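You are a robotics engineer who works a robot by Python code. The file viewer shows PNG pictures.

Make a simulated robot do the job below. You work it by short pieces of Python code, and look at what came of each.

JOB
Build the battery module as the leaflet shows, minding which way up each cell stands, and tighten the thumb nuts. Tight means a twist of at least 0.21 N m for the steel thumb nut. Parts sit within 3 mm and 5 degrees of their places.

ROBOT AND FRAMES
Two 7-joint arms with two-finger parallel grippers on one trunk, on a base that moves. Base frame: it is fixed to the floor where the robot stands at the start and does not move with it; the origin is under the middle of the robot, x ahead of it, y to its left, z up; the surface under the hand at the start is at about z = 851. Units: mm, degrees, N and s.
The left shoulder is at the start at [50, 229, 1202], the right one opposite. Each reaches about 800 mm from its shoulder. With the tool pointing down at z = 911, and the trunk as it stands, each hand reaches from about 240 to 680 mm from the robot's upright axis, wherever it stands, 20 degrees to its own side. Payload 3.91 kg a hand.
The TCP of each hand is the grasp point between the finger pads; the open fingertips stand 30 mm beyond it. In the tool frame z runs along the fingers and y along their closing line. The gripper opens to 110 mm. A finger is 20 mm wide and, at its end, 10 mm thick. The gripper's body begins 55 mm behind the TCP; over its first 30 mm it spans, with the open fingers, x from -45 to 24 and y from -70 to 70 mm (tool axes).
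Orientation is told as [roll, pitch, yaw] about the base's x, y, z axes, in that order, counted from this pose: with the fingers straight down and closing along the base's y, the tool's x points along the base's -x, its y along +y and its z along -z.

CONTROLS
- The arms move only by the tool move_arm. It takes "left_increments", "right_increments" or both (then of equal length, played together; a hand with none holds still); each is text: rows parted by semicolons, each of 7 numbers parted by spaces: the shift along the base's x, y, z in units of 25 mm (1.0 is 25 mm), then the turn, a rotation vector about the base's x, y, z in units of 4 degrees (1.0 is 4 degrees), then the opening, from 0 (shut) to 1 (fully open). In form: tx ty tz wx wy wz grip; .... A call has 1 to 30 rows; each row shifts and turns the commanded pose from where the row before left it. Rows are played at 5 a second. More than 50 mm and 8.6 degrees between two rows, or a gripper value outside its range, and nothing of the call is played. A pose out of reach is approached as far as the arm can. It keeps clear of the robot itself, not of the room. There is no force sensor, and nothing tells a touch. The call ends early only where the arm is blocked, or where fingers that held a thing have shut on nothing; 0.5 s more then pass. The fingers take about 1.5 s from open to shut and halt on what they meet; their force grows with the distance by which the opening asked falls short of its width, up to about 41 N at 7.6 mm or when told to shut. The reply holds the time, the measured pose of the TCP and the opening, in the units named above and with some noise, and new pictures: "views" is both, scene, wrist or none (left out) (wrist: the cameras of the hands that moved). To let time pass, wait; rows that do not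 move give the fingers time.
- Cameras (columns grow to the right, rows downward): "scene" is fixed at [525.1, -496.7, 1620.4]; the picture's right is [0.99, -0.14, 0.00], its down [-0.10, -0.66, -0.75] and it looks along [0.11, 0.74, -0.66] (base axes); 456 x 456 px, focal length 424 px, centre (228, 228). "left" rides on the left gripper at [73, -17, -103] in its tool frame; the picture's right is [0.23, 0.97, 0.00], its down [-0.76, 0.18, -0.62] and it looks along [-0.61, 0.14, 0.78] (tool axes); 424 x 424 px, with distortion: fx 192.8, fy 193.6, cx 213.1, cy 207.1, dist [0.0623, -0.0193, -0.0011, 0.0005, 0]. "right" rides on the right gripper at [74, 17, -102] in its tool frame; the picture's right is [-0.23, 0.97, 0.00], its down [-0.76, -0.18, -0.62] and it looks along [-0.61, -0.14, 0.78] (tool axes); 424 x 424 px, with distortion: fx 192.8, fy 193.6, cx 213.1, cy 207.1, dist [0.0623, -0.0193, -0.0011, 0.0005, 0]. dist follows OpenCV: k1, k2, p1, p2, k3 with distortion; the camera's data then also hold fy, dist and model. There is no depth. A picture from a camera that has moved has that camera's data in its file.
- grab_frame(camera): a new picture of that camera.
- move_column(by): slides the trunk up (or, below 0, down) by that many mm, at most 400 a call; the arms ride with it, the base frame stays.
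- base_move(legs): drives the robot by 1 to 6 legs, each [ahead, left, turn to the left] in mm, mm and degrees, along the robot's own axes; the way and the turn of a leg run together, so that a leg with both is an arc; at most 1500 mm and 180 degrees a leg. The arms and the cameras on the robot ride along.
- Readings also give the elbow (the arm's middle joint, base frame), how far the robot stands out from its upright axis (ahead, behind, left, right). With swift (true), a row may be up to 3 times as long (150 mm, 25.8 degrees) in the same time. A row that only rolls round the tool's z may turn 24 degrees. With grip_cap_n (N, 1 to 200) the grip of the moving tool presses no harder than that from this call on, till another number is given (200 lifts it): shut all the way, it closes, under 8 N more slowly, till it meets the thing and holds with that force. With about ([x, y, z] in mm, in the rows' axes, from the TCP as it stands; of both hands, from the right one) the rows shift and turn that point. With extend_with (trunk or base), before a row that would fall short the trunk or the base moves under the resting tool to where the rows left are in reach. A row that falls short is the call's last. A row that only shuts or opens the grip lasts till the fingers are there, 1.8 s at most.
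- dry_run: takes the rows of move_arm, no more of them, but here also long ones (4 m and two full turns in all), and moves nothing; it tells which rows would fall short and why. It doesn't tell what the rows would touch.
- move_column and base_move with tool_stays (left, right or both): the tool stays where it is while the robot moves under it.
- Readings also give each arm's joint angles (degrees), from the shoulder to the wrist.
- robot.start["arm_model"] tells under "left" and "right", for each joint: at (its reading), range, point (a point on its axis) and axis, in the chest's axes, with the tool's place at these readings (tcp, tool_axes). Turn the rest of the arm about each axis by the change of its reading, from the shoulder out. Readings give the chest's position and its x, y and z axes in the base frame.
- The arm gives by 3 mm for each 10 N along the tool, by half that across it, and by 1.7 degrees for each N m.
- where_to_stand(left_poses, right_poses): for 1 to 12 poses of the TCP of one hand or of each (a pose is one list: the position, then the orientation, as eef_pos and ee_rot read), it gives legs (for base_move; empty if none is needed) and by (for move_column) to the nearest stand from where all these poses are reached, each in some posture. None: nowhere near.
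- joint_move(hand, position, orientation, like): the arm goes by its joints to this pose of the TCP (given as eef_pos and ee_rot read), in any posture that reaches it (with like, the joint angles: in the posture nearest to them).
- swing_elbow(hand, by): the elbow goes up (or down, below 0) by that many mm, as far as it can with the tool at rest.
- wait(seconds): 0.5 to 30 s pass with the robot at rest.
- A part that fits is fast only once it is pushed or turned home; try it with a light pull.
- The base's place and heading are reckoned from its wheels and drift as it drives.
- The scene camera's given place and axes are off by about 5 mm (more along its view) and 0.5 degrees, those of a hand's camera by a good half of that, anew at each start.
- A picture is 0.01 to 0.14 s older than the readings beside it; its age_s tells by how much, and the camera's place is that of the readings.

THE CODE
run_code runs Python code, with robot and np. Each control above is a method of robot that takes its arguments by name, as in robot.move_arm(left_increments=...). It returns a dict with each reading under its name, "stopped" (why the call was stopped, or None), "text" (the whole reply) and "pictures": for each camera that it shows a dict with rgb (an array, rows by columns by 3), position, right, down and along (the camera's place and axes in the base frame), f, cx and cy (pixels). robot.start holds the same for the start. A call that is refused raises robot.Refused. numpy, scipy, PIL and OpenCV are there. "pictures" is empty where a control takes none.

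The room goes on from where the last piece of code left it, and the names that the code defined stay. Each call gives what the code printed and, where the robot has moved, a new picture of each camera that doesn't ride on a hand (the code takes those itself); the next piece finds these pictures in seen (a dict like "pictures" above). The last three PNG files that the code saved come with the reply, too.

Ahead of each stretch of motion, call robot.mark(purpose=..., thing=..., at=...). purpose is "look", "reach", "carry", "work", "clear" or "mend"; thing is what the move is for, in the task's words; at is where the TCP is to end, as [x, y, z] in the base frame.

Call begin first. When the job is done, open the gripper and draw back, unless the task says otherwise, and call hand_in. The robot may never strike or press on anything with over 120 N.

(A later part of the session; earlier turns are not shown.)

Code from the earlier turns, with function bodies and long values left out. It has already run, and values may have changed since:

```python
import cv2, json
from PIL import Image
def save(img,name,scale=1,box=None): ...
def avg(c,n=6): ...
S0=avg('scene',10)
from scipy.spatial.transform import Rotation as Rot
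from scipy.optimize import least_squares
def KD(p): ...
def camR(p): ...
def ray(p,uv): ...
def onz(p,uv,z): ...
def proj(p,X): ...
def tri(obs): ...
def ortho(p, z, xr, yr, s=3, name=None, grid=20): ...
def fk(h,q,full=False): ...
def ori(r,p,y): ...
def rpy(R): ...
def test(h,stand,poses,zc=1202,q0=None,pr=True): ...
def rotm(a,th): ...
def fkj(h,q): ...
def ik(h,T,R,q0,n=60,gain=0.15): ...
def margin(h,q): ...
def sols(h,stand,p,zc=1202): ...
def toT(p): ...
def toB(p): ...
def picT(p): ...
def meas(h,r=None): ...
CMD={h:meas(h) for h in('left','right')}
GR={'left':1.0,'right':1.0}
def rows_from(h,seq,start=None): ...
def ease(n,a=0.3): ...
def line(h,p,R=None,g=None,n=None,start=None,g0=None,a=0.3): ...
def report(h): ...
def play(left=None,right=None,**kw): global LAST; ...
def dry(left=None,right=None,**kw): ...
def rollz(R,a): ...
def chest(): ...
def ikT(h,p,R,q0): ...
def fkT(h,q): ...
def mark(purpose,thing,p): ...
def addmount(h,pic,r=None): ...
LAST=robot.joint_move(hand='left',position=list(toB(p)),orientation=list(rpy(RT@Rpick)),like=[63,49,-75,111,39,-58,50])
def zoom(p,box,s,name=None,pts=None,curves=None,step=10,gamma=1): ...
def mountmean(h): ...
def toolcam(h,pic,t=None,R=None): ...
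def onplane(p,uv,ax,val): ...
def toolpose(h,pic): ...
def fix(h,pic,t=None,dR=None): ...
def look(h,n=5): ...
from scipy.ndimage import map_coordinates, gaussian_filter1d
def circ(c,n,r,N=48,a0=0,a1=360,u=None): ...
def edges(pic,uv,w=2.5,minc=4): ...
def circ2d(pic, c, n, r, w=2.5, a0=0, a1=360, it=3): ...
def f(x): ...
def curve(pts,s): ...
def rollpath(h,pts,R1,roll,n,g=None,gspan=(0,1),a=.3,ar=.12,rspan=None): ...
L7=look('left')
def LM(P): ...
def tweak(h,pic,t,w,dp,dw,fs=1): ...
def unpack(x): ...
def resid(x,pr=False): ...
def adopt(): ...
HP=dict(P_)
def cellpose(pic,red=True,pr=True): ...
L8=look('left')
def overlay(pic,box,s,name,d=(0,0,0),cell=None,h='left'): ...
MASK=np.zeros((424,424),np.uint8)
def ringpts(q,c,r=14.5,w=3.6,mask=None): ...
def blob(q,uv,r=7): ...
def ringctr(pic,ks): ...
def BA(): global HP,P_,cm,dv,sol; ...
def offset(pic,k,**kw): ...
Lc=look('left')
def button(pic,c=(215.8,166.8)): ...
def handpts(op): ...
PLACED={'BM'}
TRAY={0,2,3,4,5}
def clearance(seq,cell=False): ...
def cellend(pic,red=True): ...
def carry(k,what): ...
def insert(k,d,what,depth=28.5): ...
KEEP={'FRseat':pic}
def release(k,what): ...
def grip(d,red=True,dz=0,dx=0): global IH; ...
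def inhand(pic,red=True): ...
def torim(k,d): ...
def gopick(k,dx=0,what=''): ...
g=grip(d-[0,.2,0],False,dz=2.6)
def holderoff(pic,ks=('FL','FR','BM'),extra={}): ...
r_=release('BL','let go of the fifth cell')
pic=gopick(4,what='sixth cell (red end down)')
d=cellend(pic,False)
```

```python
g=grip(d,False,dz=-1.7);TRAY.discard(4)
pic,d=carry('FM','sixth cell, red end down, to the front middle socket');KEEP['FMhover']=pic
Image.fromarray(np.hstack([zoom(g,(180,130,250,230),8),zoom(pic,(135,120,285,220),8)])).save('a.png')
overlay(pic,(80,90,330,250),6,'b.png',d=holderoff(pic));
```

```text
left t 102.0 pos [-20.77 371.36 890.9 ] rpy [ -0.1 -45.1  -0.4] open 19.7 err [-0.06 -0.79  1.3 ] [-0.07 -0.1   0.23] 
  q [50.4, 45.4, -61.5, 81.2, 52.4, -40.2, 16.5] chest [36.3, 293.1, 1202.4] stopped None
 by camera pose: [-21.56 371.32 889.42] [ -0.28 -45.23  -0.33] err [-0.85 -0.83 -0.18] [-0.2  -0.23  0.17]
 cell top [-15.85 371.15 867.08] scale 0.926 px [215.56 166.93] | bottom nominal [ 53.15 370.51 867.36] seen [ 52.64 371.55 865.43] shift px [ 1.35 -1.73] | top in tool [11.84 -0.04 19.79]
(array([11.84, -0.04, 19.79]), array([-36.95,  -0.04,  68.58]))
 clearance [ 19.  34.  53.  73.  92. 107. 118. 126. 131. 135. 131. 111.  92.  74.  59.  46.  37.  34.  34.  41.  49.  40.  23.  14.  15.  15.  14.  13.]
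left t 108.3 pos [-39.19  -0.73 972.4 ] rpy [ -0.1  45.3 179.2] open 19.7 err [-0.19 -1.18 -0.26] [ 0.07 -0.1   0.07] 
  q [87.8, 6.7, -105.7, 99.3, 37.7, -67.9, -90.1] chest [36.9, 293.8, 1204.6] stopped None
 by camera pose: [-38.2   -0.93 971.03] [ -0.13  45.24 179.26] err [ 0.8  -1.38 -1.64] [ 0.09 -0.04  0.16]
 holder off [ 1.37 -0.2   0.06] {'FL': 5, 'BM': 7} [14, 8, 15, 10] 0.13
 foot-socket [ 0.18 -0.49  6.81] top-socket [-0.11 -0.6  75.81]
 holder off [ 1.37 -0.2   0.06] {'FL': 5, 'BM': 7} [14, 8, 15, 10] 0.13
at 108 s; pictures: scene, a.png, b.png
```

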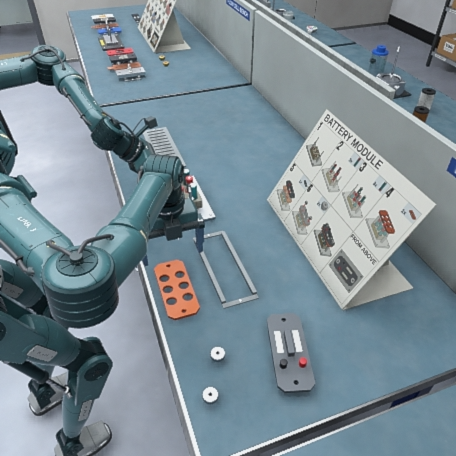

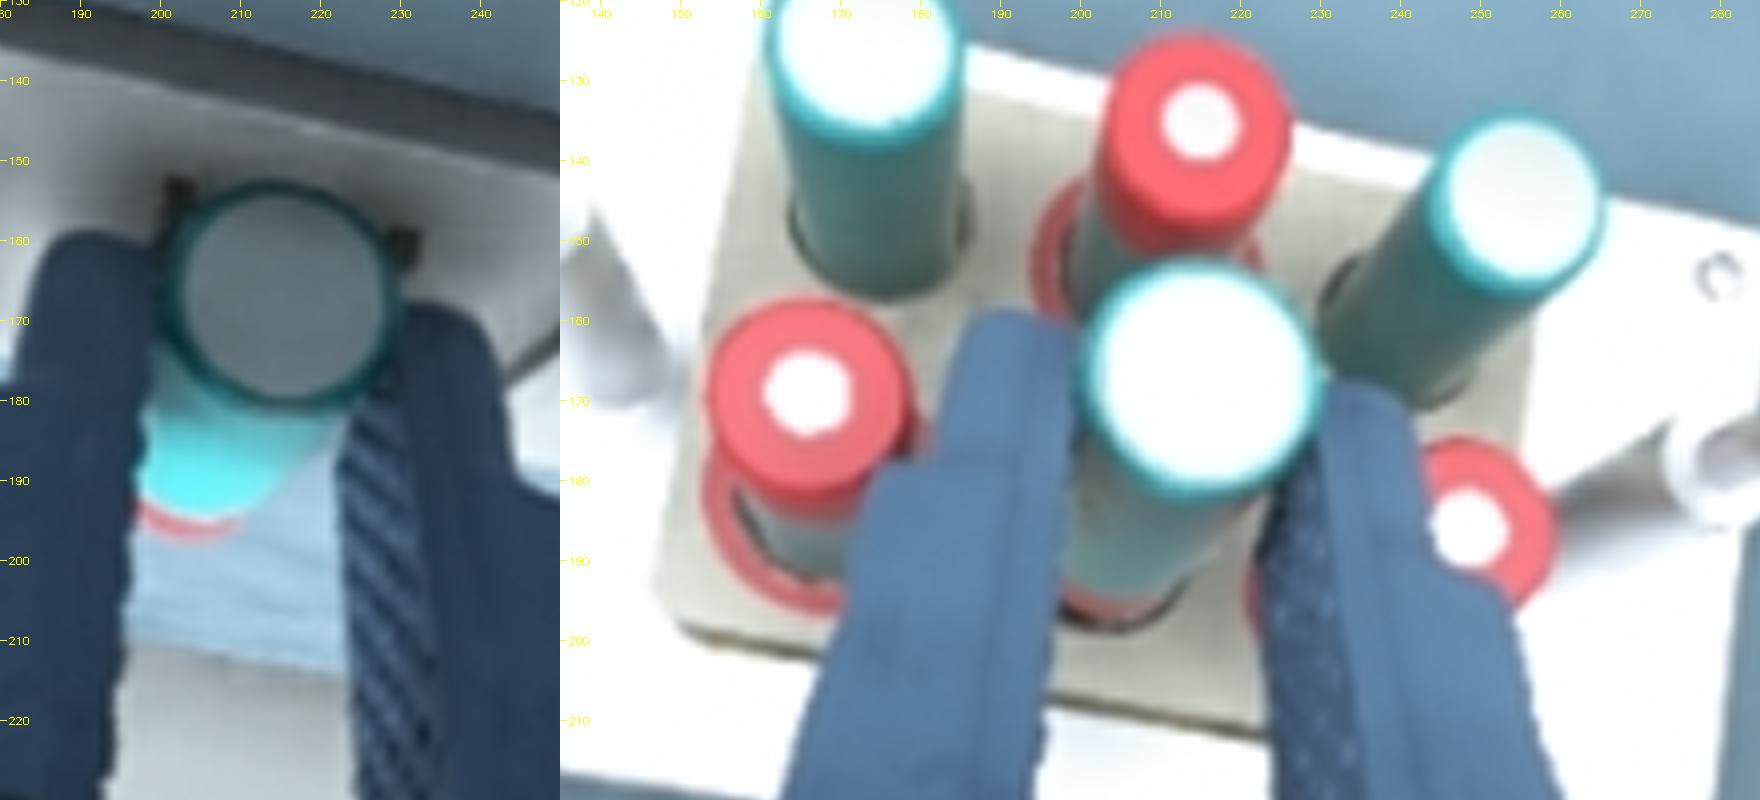

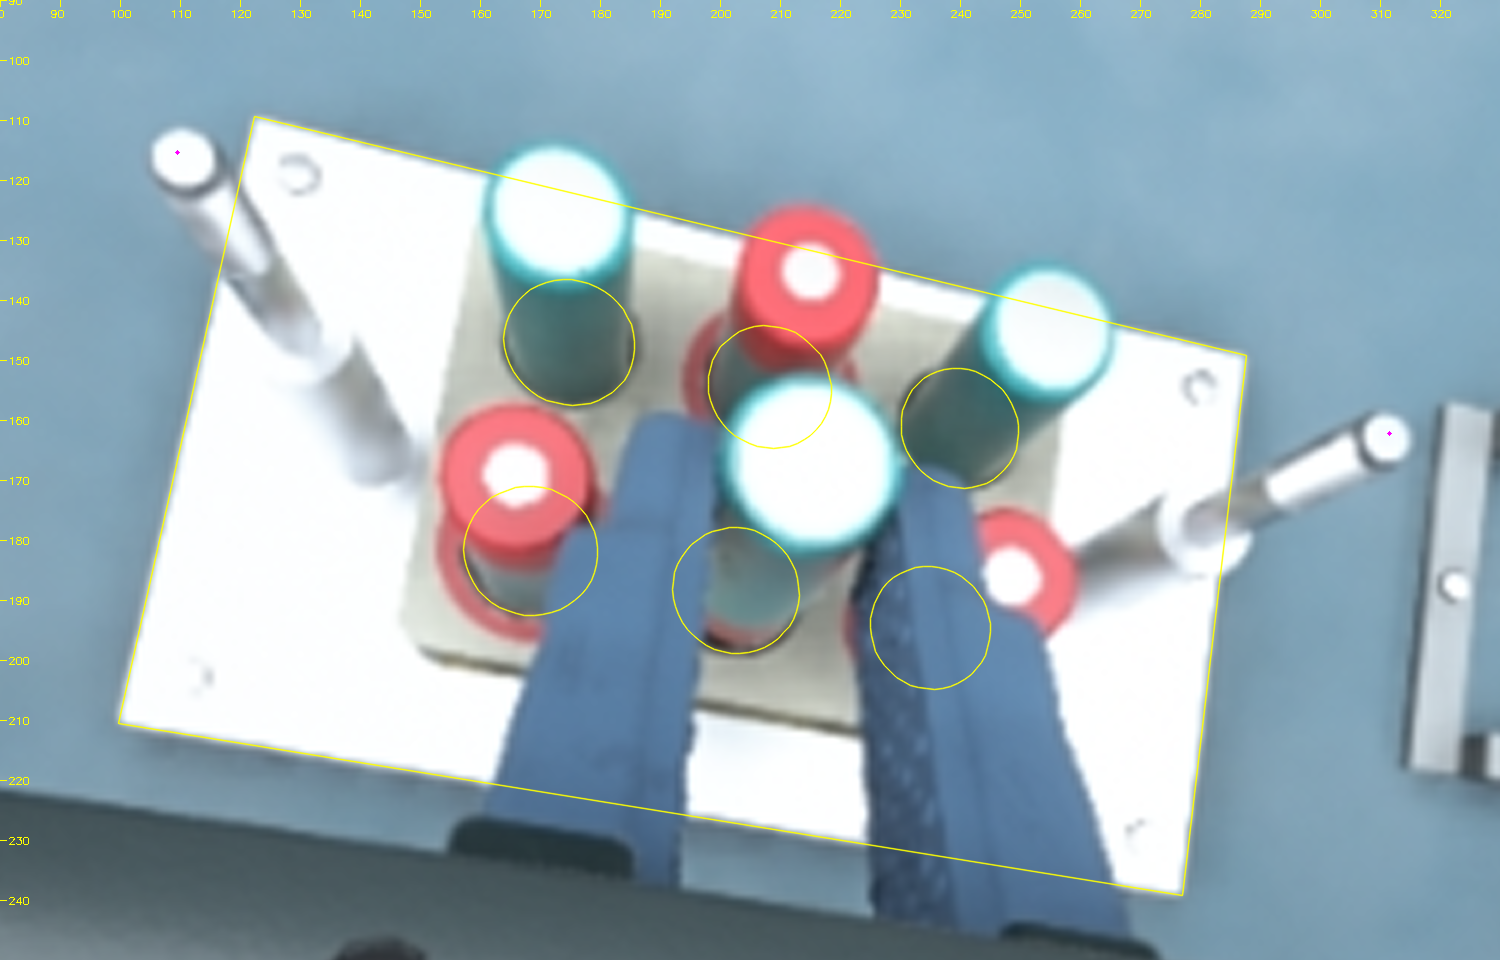

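```python
pic,d=insert('FM',d*[.8,.8,1],'',depth=28)
assert d[2]<-25
mark('clear','let go of the sixth cell',CMD['left'][0])
play(left=[(CMD['left'][0],CMD['left'][1],27/110)]);PLACED.add('FM')
KEEP['FM']=look('left');offset(KEEP['FM'],'FM')
zoom(KEEP['FM'],(60,60,380,250),5,'b.png')
R2b=look('right');zoom(R2b,(145,20,265,210),6,'a.png');
```

```text
clearance [11.  9.  6.  5.  5.  5.  5.  5.]
left t 110.1 pos [-37.99  -1.81 937.9 ] rpy [  0.3  45.5 179.5] open 19.7 err [ 1.16 -2.64  1.05] [-0.21 -0.3   0.09] 
  q [84.0, 6.3, -108.1, 97.1, 32.9, -65.7, -88.2] chest [36.9, 293.6, 1204.6] stopped None
 by camera pose: [-39.19   0.74 938.83] [  0.32  45.52 179.32] err [-0.04 -0.1   1.98] [-0.23 -0.32 -0.11]
 holder off [0.35 0.14 1.54] {'FL': 18, 'BM': 26} [14, 7, 14, 12] 0.121
 foot-socket [  0.59   0.31 -26.74] top-socket [-0.04  0.59 42.25]
left t 110.6 pos [-39.44   1.98 937.1 ] rpy [  0.2  45.  179.2] open 26.5 err [-0.29  1.14  0.25] [-0.14  0.2  -0.14] 
  q [84.1, 6.4, -108.2, 97.1, 33.4, -65.6, -88.5] chest [36.8, 293.8, 1204.6] stopped None
 by camera pose: [-40.52   2.13 936.58] [  0.08  44.99 179.27] err [-1.38  1.29 -0.27] [-0.05  0.22  0.01]
 holder off [-0.52  0.24  0.41] {'FL': 14, 'BM': 22} [14, 7, 14, 13] 0.143
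 foot-socket [ -0.57   1.89 -28.07] top-socket [-0.56  1.95 40.93]
 by camera pose: [-107.76 -308.33  989.08] [ -0.3    0.01 -90.85] err [ 0.24  2.67 -0.92] [0.01 0.3  0.15]
at 111 s; pictures: scene, b.png, a.png
```

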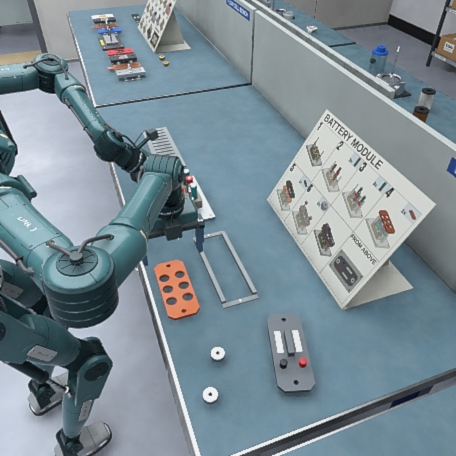

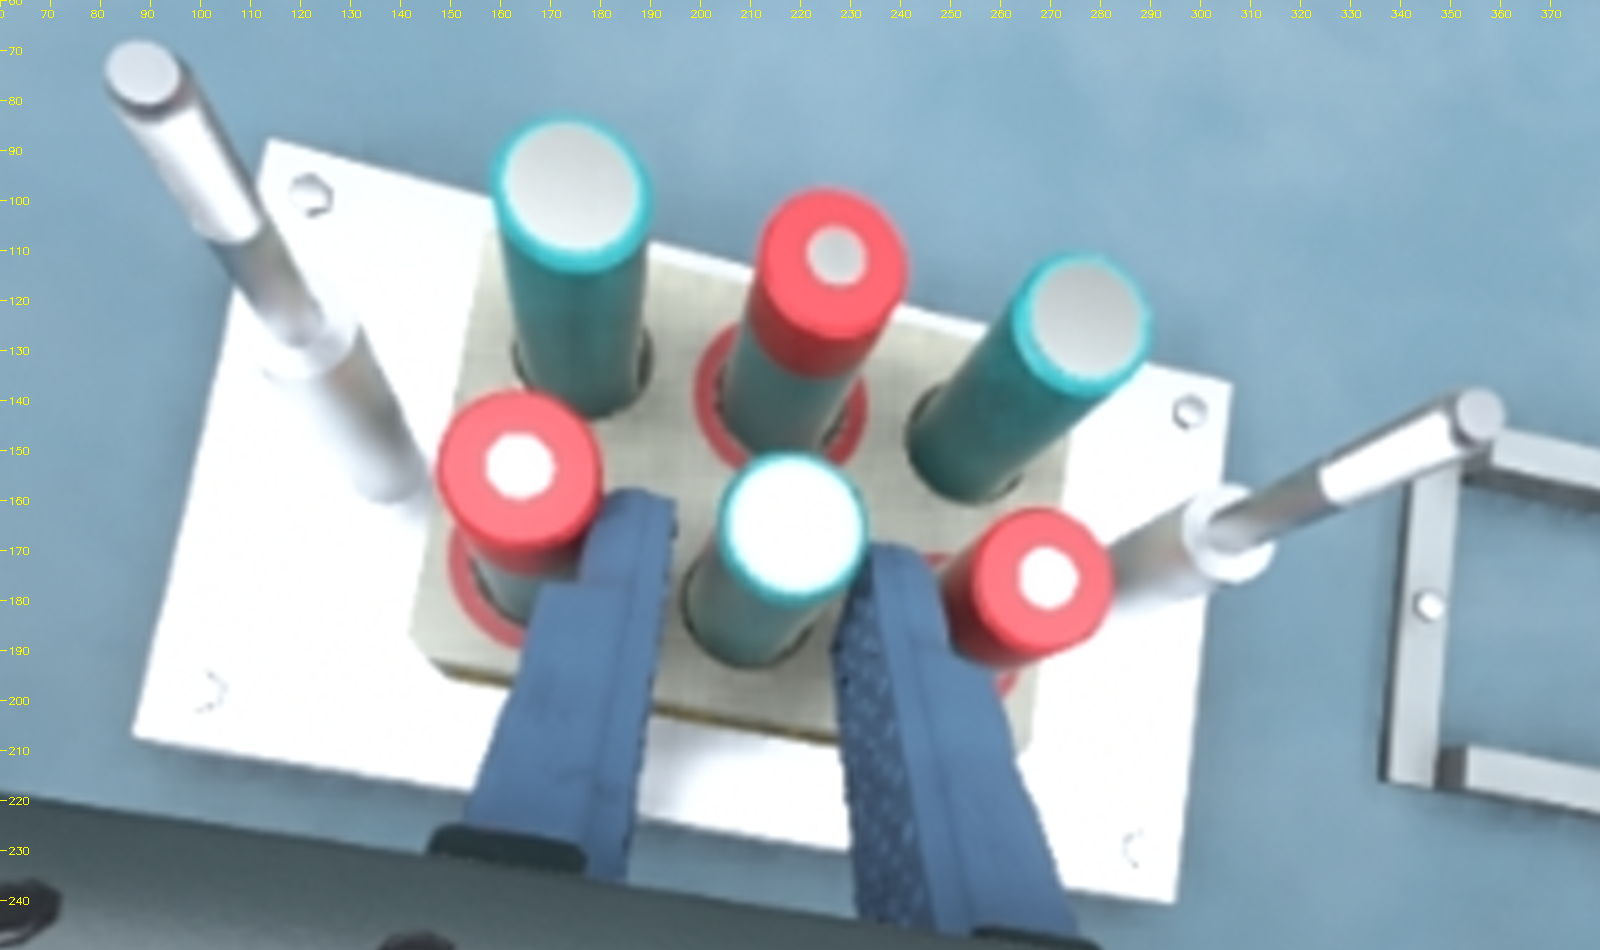

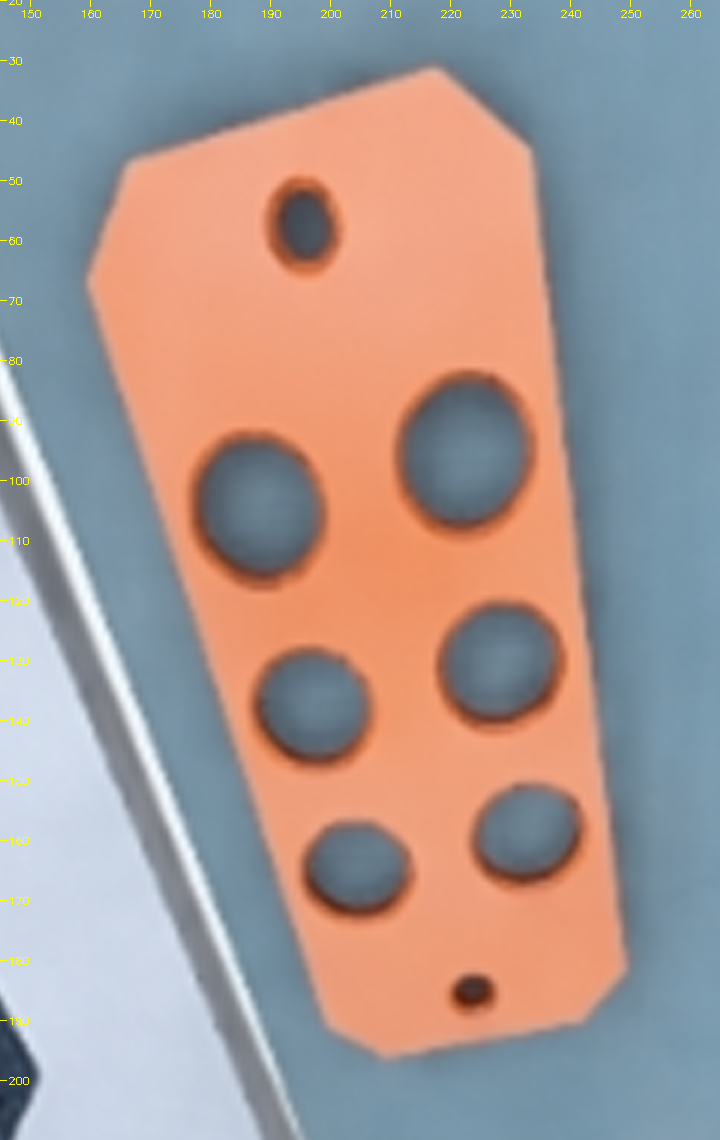

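```python
def reg(pic):
    q=fix('left',pic);q['position']=q['position']-holderoff(pic);return q
sv=set(PLACED);Q={}
PLACED=set()
for n,p in(('L7',L7),('L8',L8),('Lc',Lc)):Q[n]=reg(p)
PLACED=sv
for n in('FRseat','FLhover','BR','BL','BLhover','FMhover','FM'):Q[n]=reg(KEEP[n])
sL=tri([(Q['L7'],(124.3,186.3)),(Q['L8'],(100,172.4)),(Q['Lc'],(65.5,153.9)),(Q['FMhover'],(110.4,116)),(Q['FM'],(88.4,74.5)),(Q['BLhover'],(159.4,184.7)),(Q['FLhover'],(170.5,129.3)),(Q['BL'],(150.4,172.4))])
sR=tri([(Q['L7'],(272.4,214)),(Q['L8'],(303.2,211)),(Q['Lc'],(347,209.5)),(Q['FMhover'],(311,162.9)),(Q['FM'],(355.8,142.7)),(Q['FRseat'],(294.4,130.5)),(Q['BR'],(285.2,196.4))])
print(sL,sR,sep='\n')
SL,SR=sL[0],sR[0];print(np.linalg.norm(SL-SR),np.degrees(np.arctan2(SR[0]-SL[0],SL[1]-SR[1])))
def height(q,uv,xy):
    d=ray(q,uv)[0];t=(np.array(xy[:2])-q['position'][:2])@d[:2]/(d[:2]@d[:2]);return q['position']+t*d
print('shoulder',height(Q['FM'],(305.5,166.5),SR),height(Q['Lc'],(299,214.5),SR),'thread foot',height(Q['FM'],(328.5,156.5),SR),height(Q['Lc'],(321,212),SR))
lm=LM(HP)
for k,a,b in(('BL',(174,97.3),(172.8,125.2)),('BM',(227.2,111),(215,135)),('BR',(277.4,123.7),(255.2,144.8)),('FL',(164,153),(165.8,169)),('FR',(269.7,175.5),(248.5,186))):
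    print(k,tri([(Q['FM'],a),(Q['FMhover'],b)])[0],height(Q['FM'],a,lm['h'+k]))
print('FM',height(Q['FM'],(218.7,165),lm['hFM']))
def plate_pts(x,sy=71.7):
    cx,cy,yw,z,a,b,c=x;Rz=rotm([0,0,1],np.radians(yw))
    P=np.array([(-b+c,a,0),(b-c,a,0),(b,a-c,0),(b,-a+c,0),(b-c,-a,0),(-b+c,-a,0),(-b,-a+c,0),(-b,a-c,0),(0,sy,0),(0,-sy,0)]+[(i*18.95,j*36.1,0) for j in(1,0,-1) for i in(-1,1)])
    return P@Rz.T+[cx,cy,z]
ob=[(166.5,46.5),(217.7,30.7),(233.5,44.5),(249.4,181.2),(242,190),(209,196.3),(199.5,191),(159.2,66.8),(195.5,57.5),(223.8,185.1),(187.9,104.9),(222.4,95.3),(197.1,137.9),(228.3,130.6),(204.5,164.7),(232.8,158.9)]
q=fix('right',R2b);s=least_squares(lambda x:(proj(q,plate_pts(x))-ob).ravel(),[-108,-311,0,858,88,38,12]);print(s.x,np.abs(s.fun).max());SP=s.x
```

```text
holder off [0.28 0.24 0.91] {'FL': 22, 'FR': 41, 'BM': 14} [13, 11, 6] 0.113
 holder off [ 0.01 -0.21 -0.12] {'FL': 30, 'FR': 21, 'BM': 10} [11, 15, 11] 0.126
 holder off [ 0.4  -0.93  0.11] {'FL': 31, 'BM': 7} [10, 20, 10] 0.097
 holder off [ 0.38 -0.94  0.32] {'FL': 40, 'FR': 6, 'BM': 26} [15, 8, 10, 14] 0.113
 holder off [0.14 1.13 0.74] {'FL': 9, 'FR': 15, 'BM': 9} [24, 4, 15, 10] 0.112
 holder off [ 1.1  -0.31  0.36] {'FL': 18, 'BM': 13} [11, 13, 5] 0.089
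 holder off [0.74 1.55 0.56] {'FR': 10} [16, 13] 0.087
 holder off [0.39 0.85 0.35] {'FR': 5} [19, 12, 10] 0.082
 holder off [ 1.37 -0.2   0.06] {'FL': 5, 'BM': 7} [14, 8, 15, 10] 0.13
 holder off [-0.52  0.24  0.41] {'FL': 14, 'BM': 22} [14, 7, 14, 13] 0.143
(array([  2.72,  70.78, 962.78]), [array([0.56, 0.06]), array([0.27, 0.16]), array([-0.2 , -0.17]), array([-0.16, -0.08]), array([-0.08, -0.77]), array([-0.12,  0.22]), array([-0.12,  0.5 ]), array([-0.65, -0.49])])
(array([  0.83, -72.87, 961.77]), [array([-0.45,  0.16]), array([-0.16, -0.21]), array([ 0.31, -0.26]), array([-0.01,  0.15]), array([0.15, 0.36]), array([0.6 , 0.06]), array([ 0.02, -0.48])])
143.65941696545806 -0.7533860001807381
shoulder [  1.06 -72.71 917.05] [  0.64 -72.91 917.96] thread foot [  0.59 -73.03 941.02] [  0.81 -72.87 941.71]
BL [ 21.03  35.56 934.28] [ 21.2   35.67 934.01]
BM [ 21.58  -0.52 932.96] [ 20.93  -0.32 933.98]
BR [ 19.89 -36.97 934.49] [ 20.21 -37.14 934.04]
FL [-16.67  35.49 934.9 ] [-16.7   35.99 934.69]
FR [-17.87 -35.62 935.04] [-17.4  -36.33 933.51]
FM [-16.9    0.1  933.43]
[-109.8  -309.03   -1.29  858.22   84.97   36.25   12.1 ] 0.6089381589309255
at 111 s; pictures: none, as the robot has not moved
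```

```python
def spath(h,pts,R1,n,g=None,rs=(0,1),gs=(0,1),a=.3):
    p0,R0_=CMD[h];P=curve([p0]+list(pts),ease(n,a));w=Rot.from_matrix(R1@R0_.T).as_rotvec();t=np.arange(1,n+1)/n
    sm=lambda u:(lambda v:v*v*(3-2*v))(np.clip(u,0,1))
    sr=sm((t-rs[0])/(rs[1]-rs[0]));sg=np.clip((t-gs[0])/(gs[1]-gs[0]),0,1);g0=GR[h];g=g0 if g is None else g
    return [(P[i],Rot.from_rotvec(w*sr[i]).as_matrix()@R0_,g0+(g-g0)*sg[i]) for i in range(n)]
p0=CMD['left'][0]
sl=spath('left',[p0+[-25,0,25],(-100,10,975),(-150,55,950)],ori(0,76,172),12,g=1,rs=(.3,1),gs=(.5,1))
clearance(sl)
Rs=ori(0,0,-91.3)
sr=line('right',(-109.8,-309.5,893),Rs,g=88/110,n=12)
dry(left=sl,right=sr)
print(ikT('left',sl[-1][0],sl[-1][1],LAST['left_joint angles']))
```

```text
clearance [ 1.  1.  4. 16. 30. 43. 56. 70. 77. 70. 64. 62.]
every row is in reach
(array([  61.46,   30.68, -109.85,  125.25,  -29.17,  -74.15,  -82.14]), np.float64(2.1018238999683788e-11))
at 111 s; pictures: scene
```

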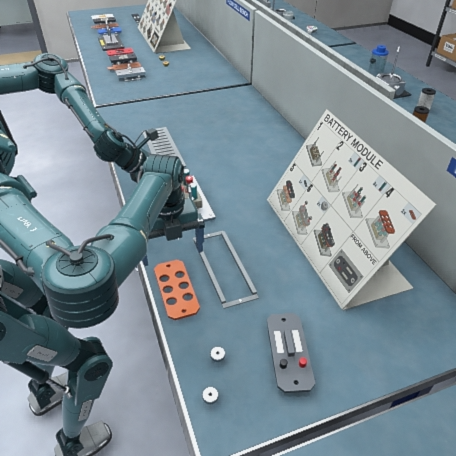

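```python
mark('clear','draw the left hand back from the cells',sl[-1][0]);play(left=sl)
mark('reach','spacer plate',(-109.8,-309.5,883.5));play(right=line('right',(-109.8,-309.5,893),Rs,g=88/110,n=7))
W0=look('left',8);R3=look('right')
save(W0['rgb'],'l.png',2.5);zoom(R3,(110,10,320,250),5,'a.png');
```

```text
left t 113.3 pos [-150.01   54.4   949.7 ] rpy [  0.   75.7 171.8] open 109.4 err [-0.01 -0.6  -0.3 ] [ 0.04  0.3  -0.2 ] 
  q [78.5, 22.8, -126.6, 125.7, -23.6, -81.7, -66.5] chest [36.8, 292.9, 1202.1] stopped None
right t 115.1 pos [-110.71 -308.6   894.1 ] rpy [  0.   -0.3 -91.3] open 89.1 err [-0.91  0.9   1.1 ] [-0.3   0.01 -0.  ] 
  q [81.5, 83.2, -105.8, 123.9, -105.1, 70.9, -26.3] chest [36.8, 292.9, 1202.1] stopped None
 by camera pose: [-151.87   55.53  950.63] [ -0.44  75.79 171.39] err [-1.87  0.53  0.63] [ 0.14  0.19 -0.18]
 by camera pose: [-110.74 -307.92  894.46] [ -0.01  -0.35 -91.32] err [-0.94  1.58  1.46] [-0.35  0.01 -0.02]
at 115 s; pictures: scene, l.png, a.png
```

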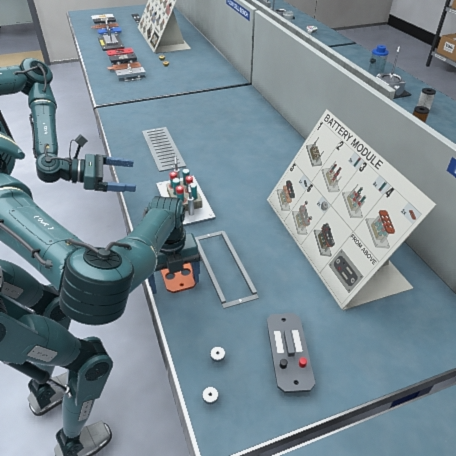

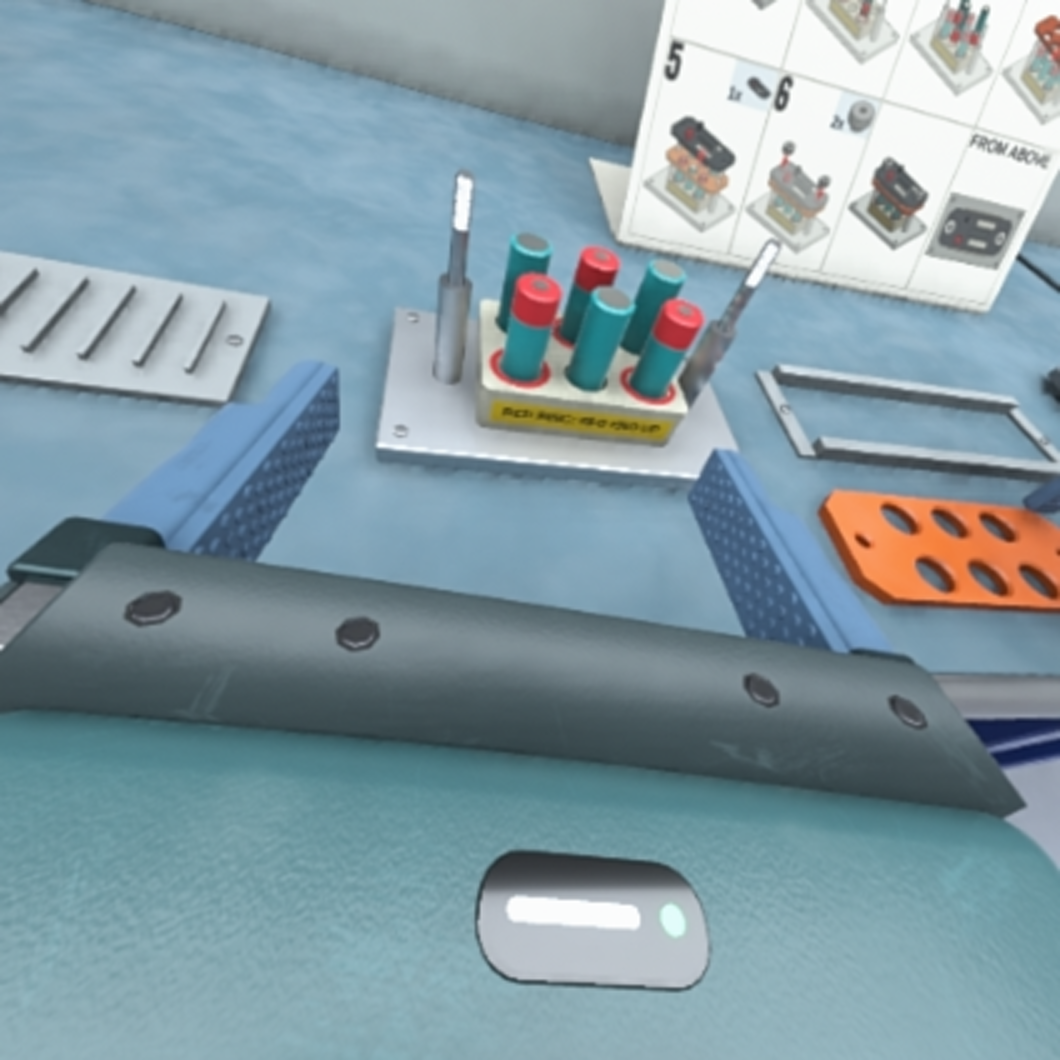

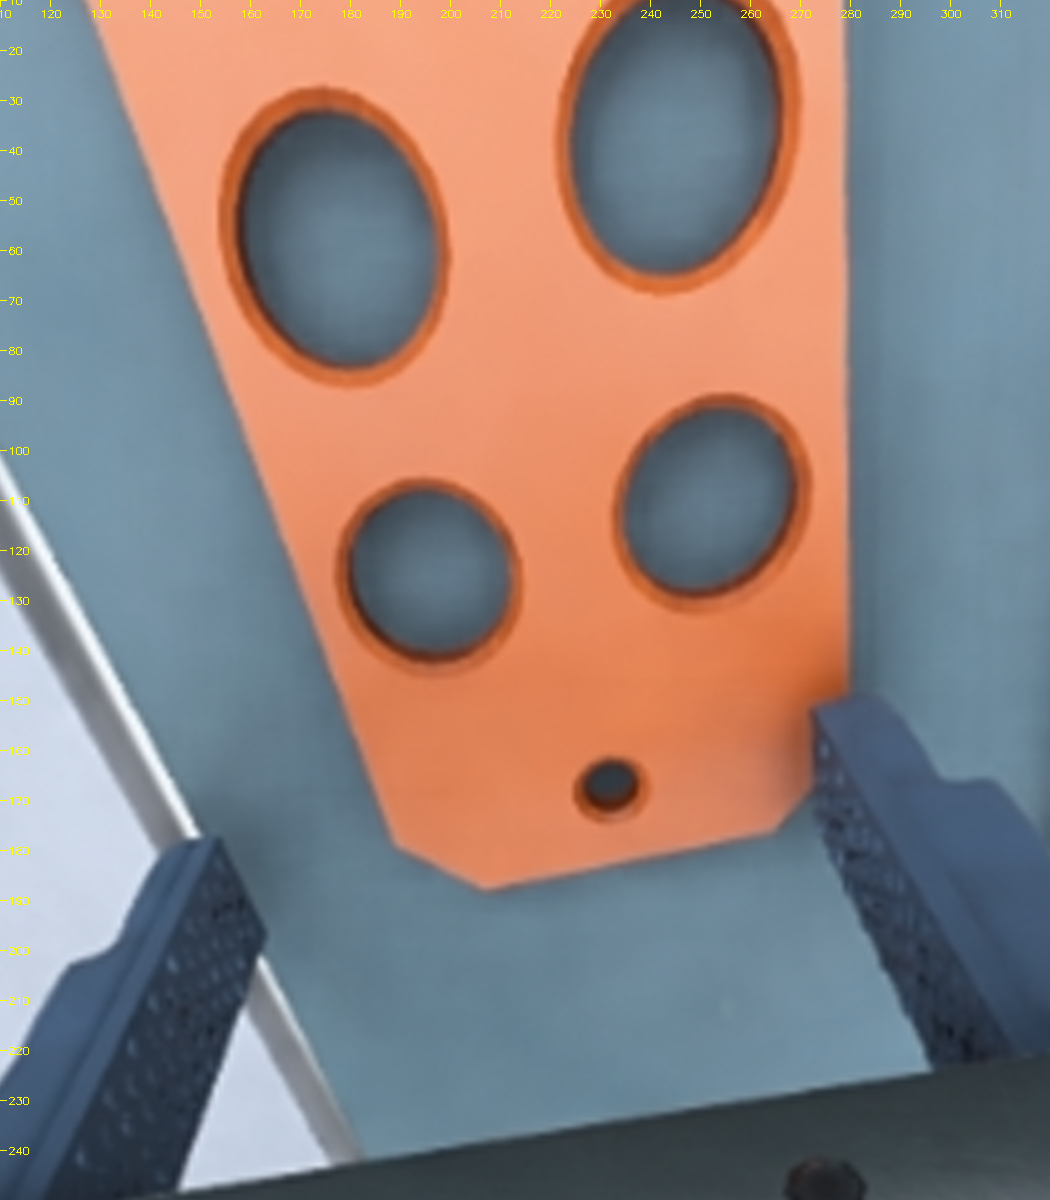

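```python
def fitplate(q,x0,dims,holes,free=(0,1,2,3),mask=None,ws=(4,2,1.5),pr=True):
    # x: cx,cy,yaw,z,rx,ry ; edge based fit of outline and hole rims
    x=np.array(x0,float);a,b,c=dims
    O8=np.array([(-b+c,a,0),(b-c,a,0),(b,a-c,0),(b,-a+c,0),(b-c,-a,0),(-b+c,-a,0),(-b,-a+c,0),(-b,a-c,0)],float)
    cs=[O8[i]+np.linspace(.12,.88,max(4,int(np.linalg.norm(O8[(i+1)%8]-O8[i])/4)))[:,None]*(O8[(i+1)%8]-O8[i]) for i in range(8)]
    cs+=[circ((hx,hy,hz),(0,0,1),r,24) for hx,hy,hz,r in holes]
    def W(x,P): return P@Rot.from_euler('zxy',[x[2],x[4],x[5]],degrees=True).as_matrix().T+[x[0],x[1],x[3]]
    free=list(free)
    for w in ws:
        D=[]
        for P in cs:
            uv=proj(q,W(x,P));E,N,ok=edges(q,uv,w,6)
            if mask is not None: ok&=map_coordinates(mask,[uv[:,1],uv[:,0]],order=0)==0
            if ok.any():D.append((P[ok],E[ok],N[ok]))
        P,E,N=[np.concatenate(v) for v in zip(*D)]
        def f(y):
            z=x.copy();z[free]=y;return((proj(q,W(z,P))-E)*N).sum(1)
        s=least_squares(f,x[free],loss='cauchy',f_scale=.4);x[free]=s.x
    if pr:print(' plate',x,len(P),np.median(np.abs(s.fun)).round(2))
    return x,[proj(q,W(x,P)) for P in cs]
R3b=look('right');q=fix('right',R3b)
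idx=[4,5,6,9,12,14,15];ob=[(265,176),(207.3,187.8),(189,179),(232.2,167.7),(177.5,59),(195.8,125.8),(252.2,111.3)]
s=least_squares(lambda x:(proj(q,plate_pts(np.r_[x,SP[4:]])[idx])-ob).ravel(),[-108,-240,0,858]);print(s.x,np.abs(s.fun).max())
SH=[(i*18.95,j*36.1,-1.3,11.2) for j in(1,0,-1) for i in(-1,1)]
x,cs=fitplate(q,np.r_[s.x,0,0],SP[4:],SH)
zoom(R3b,(110,0,320,210),5,'a.png',curves=[c for c in cs if c.min()>-500])
print(np.abs(R3b['rgb'].astype(int)-R3['rgb']).mean())
S2=avg('scene',8);Image.fromarray(np.hstack([zoom(p,(130,150,340,420),4) for p in(S0,S2)])).save('b.png')
```

```text
by camera pose: [-110.73 -307.9   894.45] [ -0.01  -0.35 -91.32] err [-0.93  1.6   1.45] [-0.35  0.01 -0.02]
[ -93.51 -234.5    -1.07  860.81] 0.778814446912051
 plate [ -93.68 -234.89   -1.2   860.19    0.      0.  ] 157 0.11
1.2653858134567462
at 115 s; pictures: a.png, b.png
```

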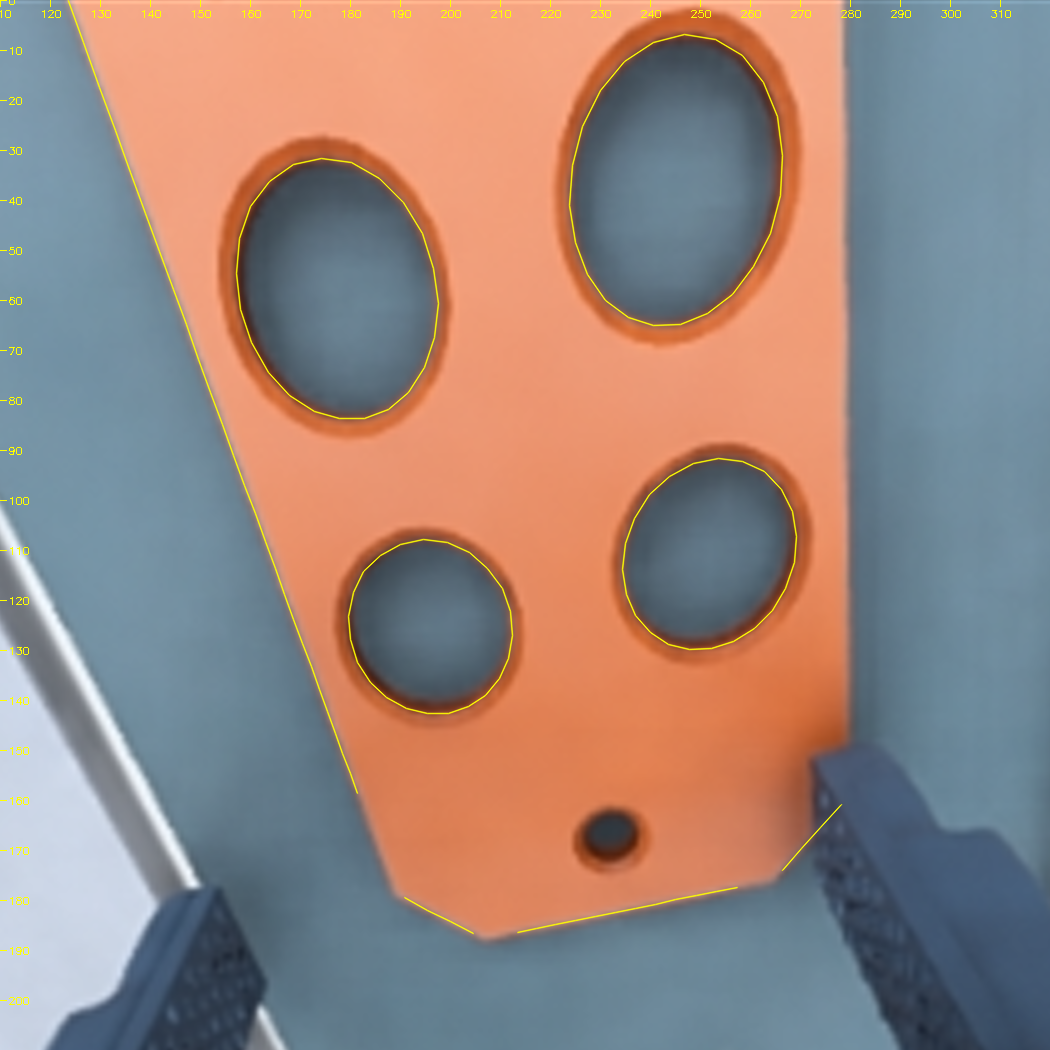

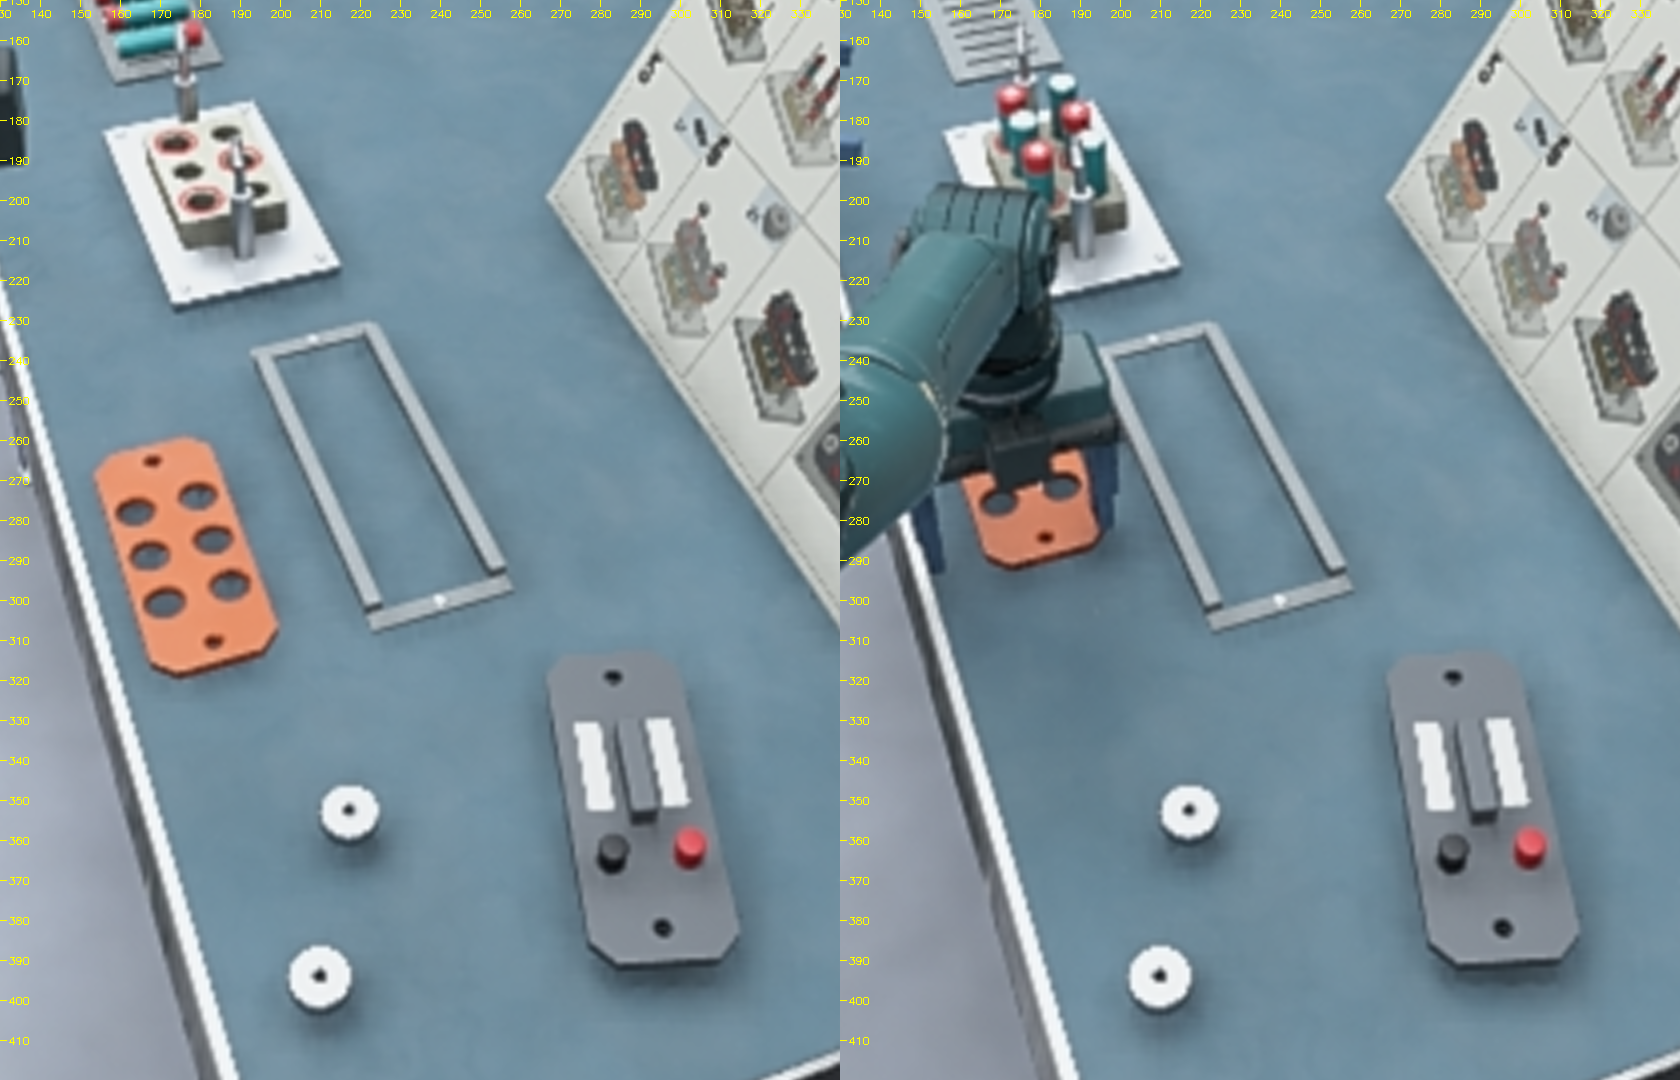

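```python
p0=CMD['right'][0];t=np.array([-93.2,-235.5,885.5])
mark('reach','spacer plate, at its new place',t)
play(right=spath('right',[p0+[10,10,14],t+[0,0,24],t],Rs,7))
R4=look('right');q=fix('right',R4)
x,cs=fitplate(q,x,SP[4:],SH);p,R=toolpose('right',R4);print(R.T@(x[[0,1,3]]-p))
zoom(R4,(110,0,320,250),4.5,'a.png',curves=[c for c in cs if c.min()>-500])
W1=look('left',8);zoom(W1,(315,150,424,260),9,'b.png');
```

```text
right t 116.9 pos [ -91.6  -234.86  887.  ] rpy [  0.   -0.3 -91.3] open 89.1 err [1.6  0.64 1.5 ] [-0.3   0.01 -0.  ] 
  q [83.8, 67.8, -108.2, 119.3, -104.4, 70.8, -15.3] chest [36.8, 292.9, 1201.9] stopped None
 by camera pose: [ -92.94 -235.35  888.08] [  0.07  -0.39 -91.33] err [0.26 0.15 2.58] [-0.39 -0.07 -0.03]
 plate [ -93.77 -236.18   -1.18  861.02    0.      0.  ] 223 0.1
[-0.66 -0.84 27.06]
 by camera pose: [-151.86   55.53  950.63] [ -0.44  75.79 171.39] err [-1.86  0.53  0.63] [ 0.14  0.19 -0.18]
at 117 s; pictures: scene, a.png, b.png
```

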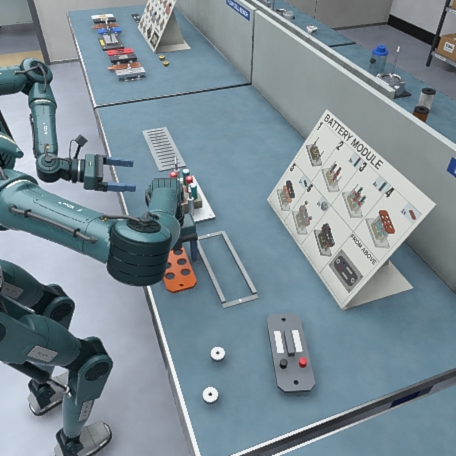

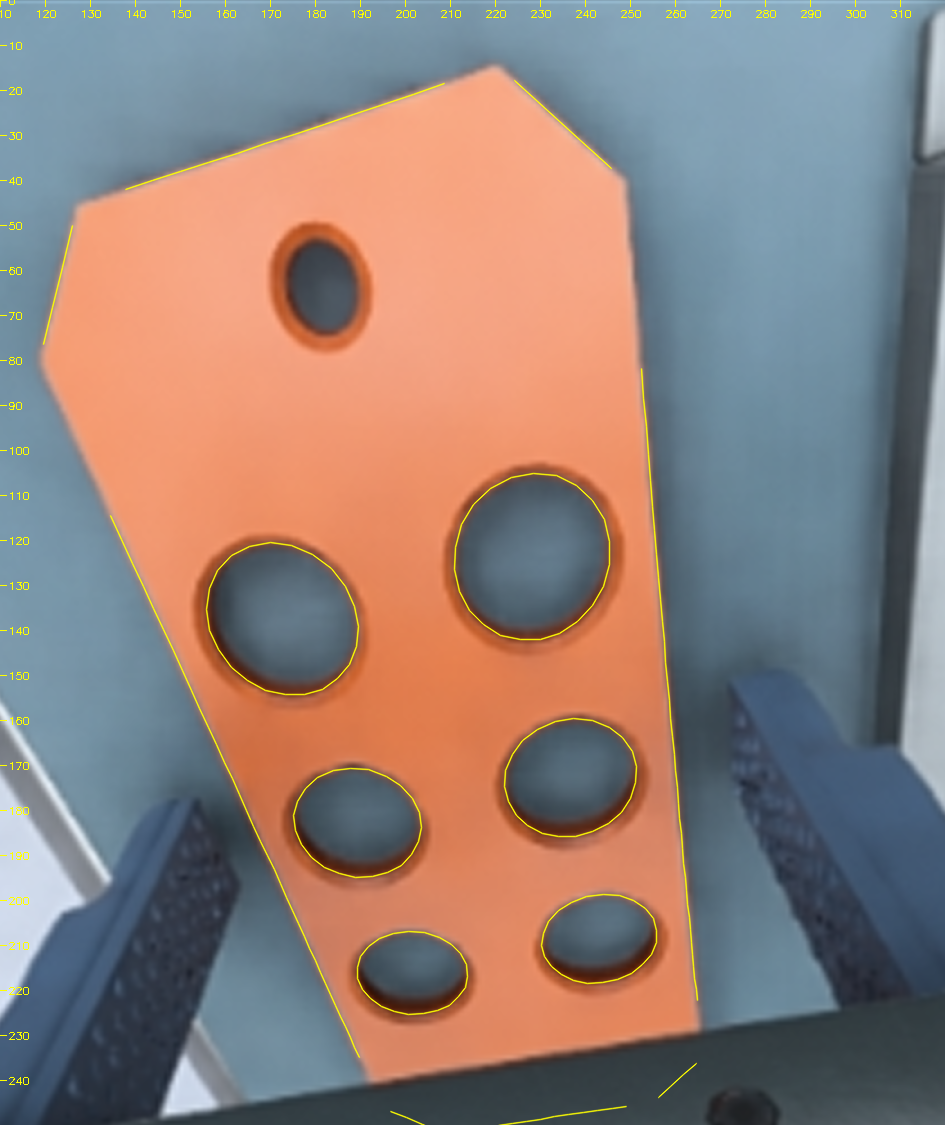

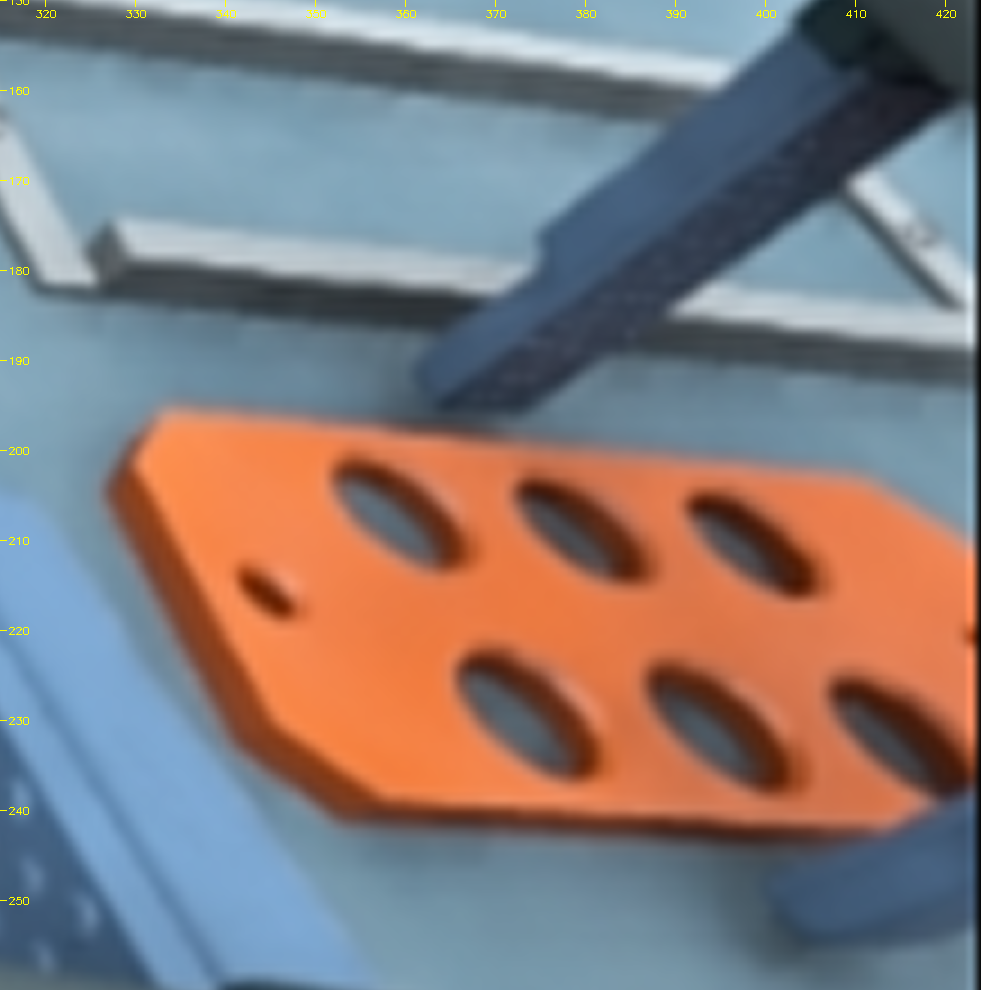

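```python
qw=fix('left',W1)
for a,b in(((357,238.5),(352.8,241.3)),((329.5,201),(326.7,204.5)),((345.5,230.3),(341.5,233.3))):
    X=onz(qw,a,860)[0];Y=height(qw,b,X);print(X,X[2]-Y[2])
th=X[2]-Y[2]
play(right=line('right',CMD['right'][0]+[-.6,0,-min(3.5,th-3-.7)],g=82/110,n=2))
R5=look('right');x,cs=fitplate(fix('right',R5),x,SP[4:],SH);p,R=toolpose('right',R5);print(R.T@(x[[0,1,3]]-p))
```

```text
[-129.25 -159.17  860.  ] 7.278168687391258
[ -68.88 -149.37  860.  ] 7.317424447309804
[-117.66 -148.53  860.  ] 7.522189772690126
right t 117.6 pos [ -93.09 -235.16  881.2 ] rpy [  0.   -0.2 -91.3] open 82.3 err [ 0.71  0.34 -0.8 ] [-0.2  0.  -0. ] 
  q [83.3, 67.8, -108.4, 119.3, -105.1, 70.2, -15.1] chest [36.8, 292.9, 1201.9] stopped None
 by camera pose: [ -93.67 -235.93  882.27] [ -0.03  -0.2  -91.29] err [ 0.13 -0.43  0.27] [-0.2   0.03  0.01]
 plate [ -92.82 -235.71   -1.13  859.61    0.      0.  ] 218 0.11
[ 0.32  0.86 22.66]
at 118 s; pictures: scene
```

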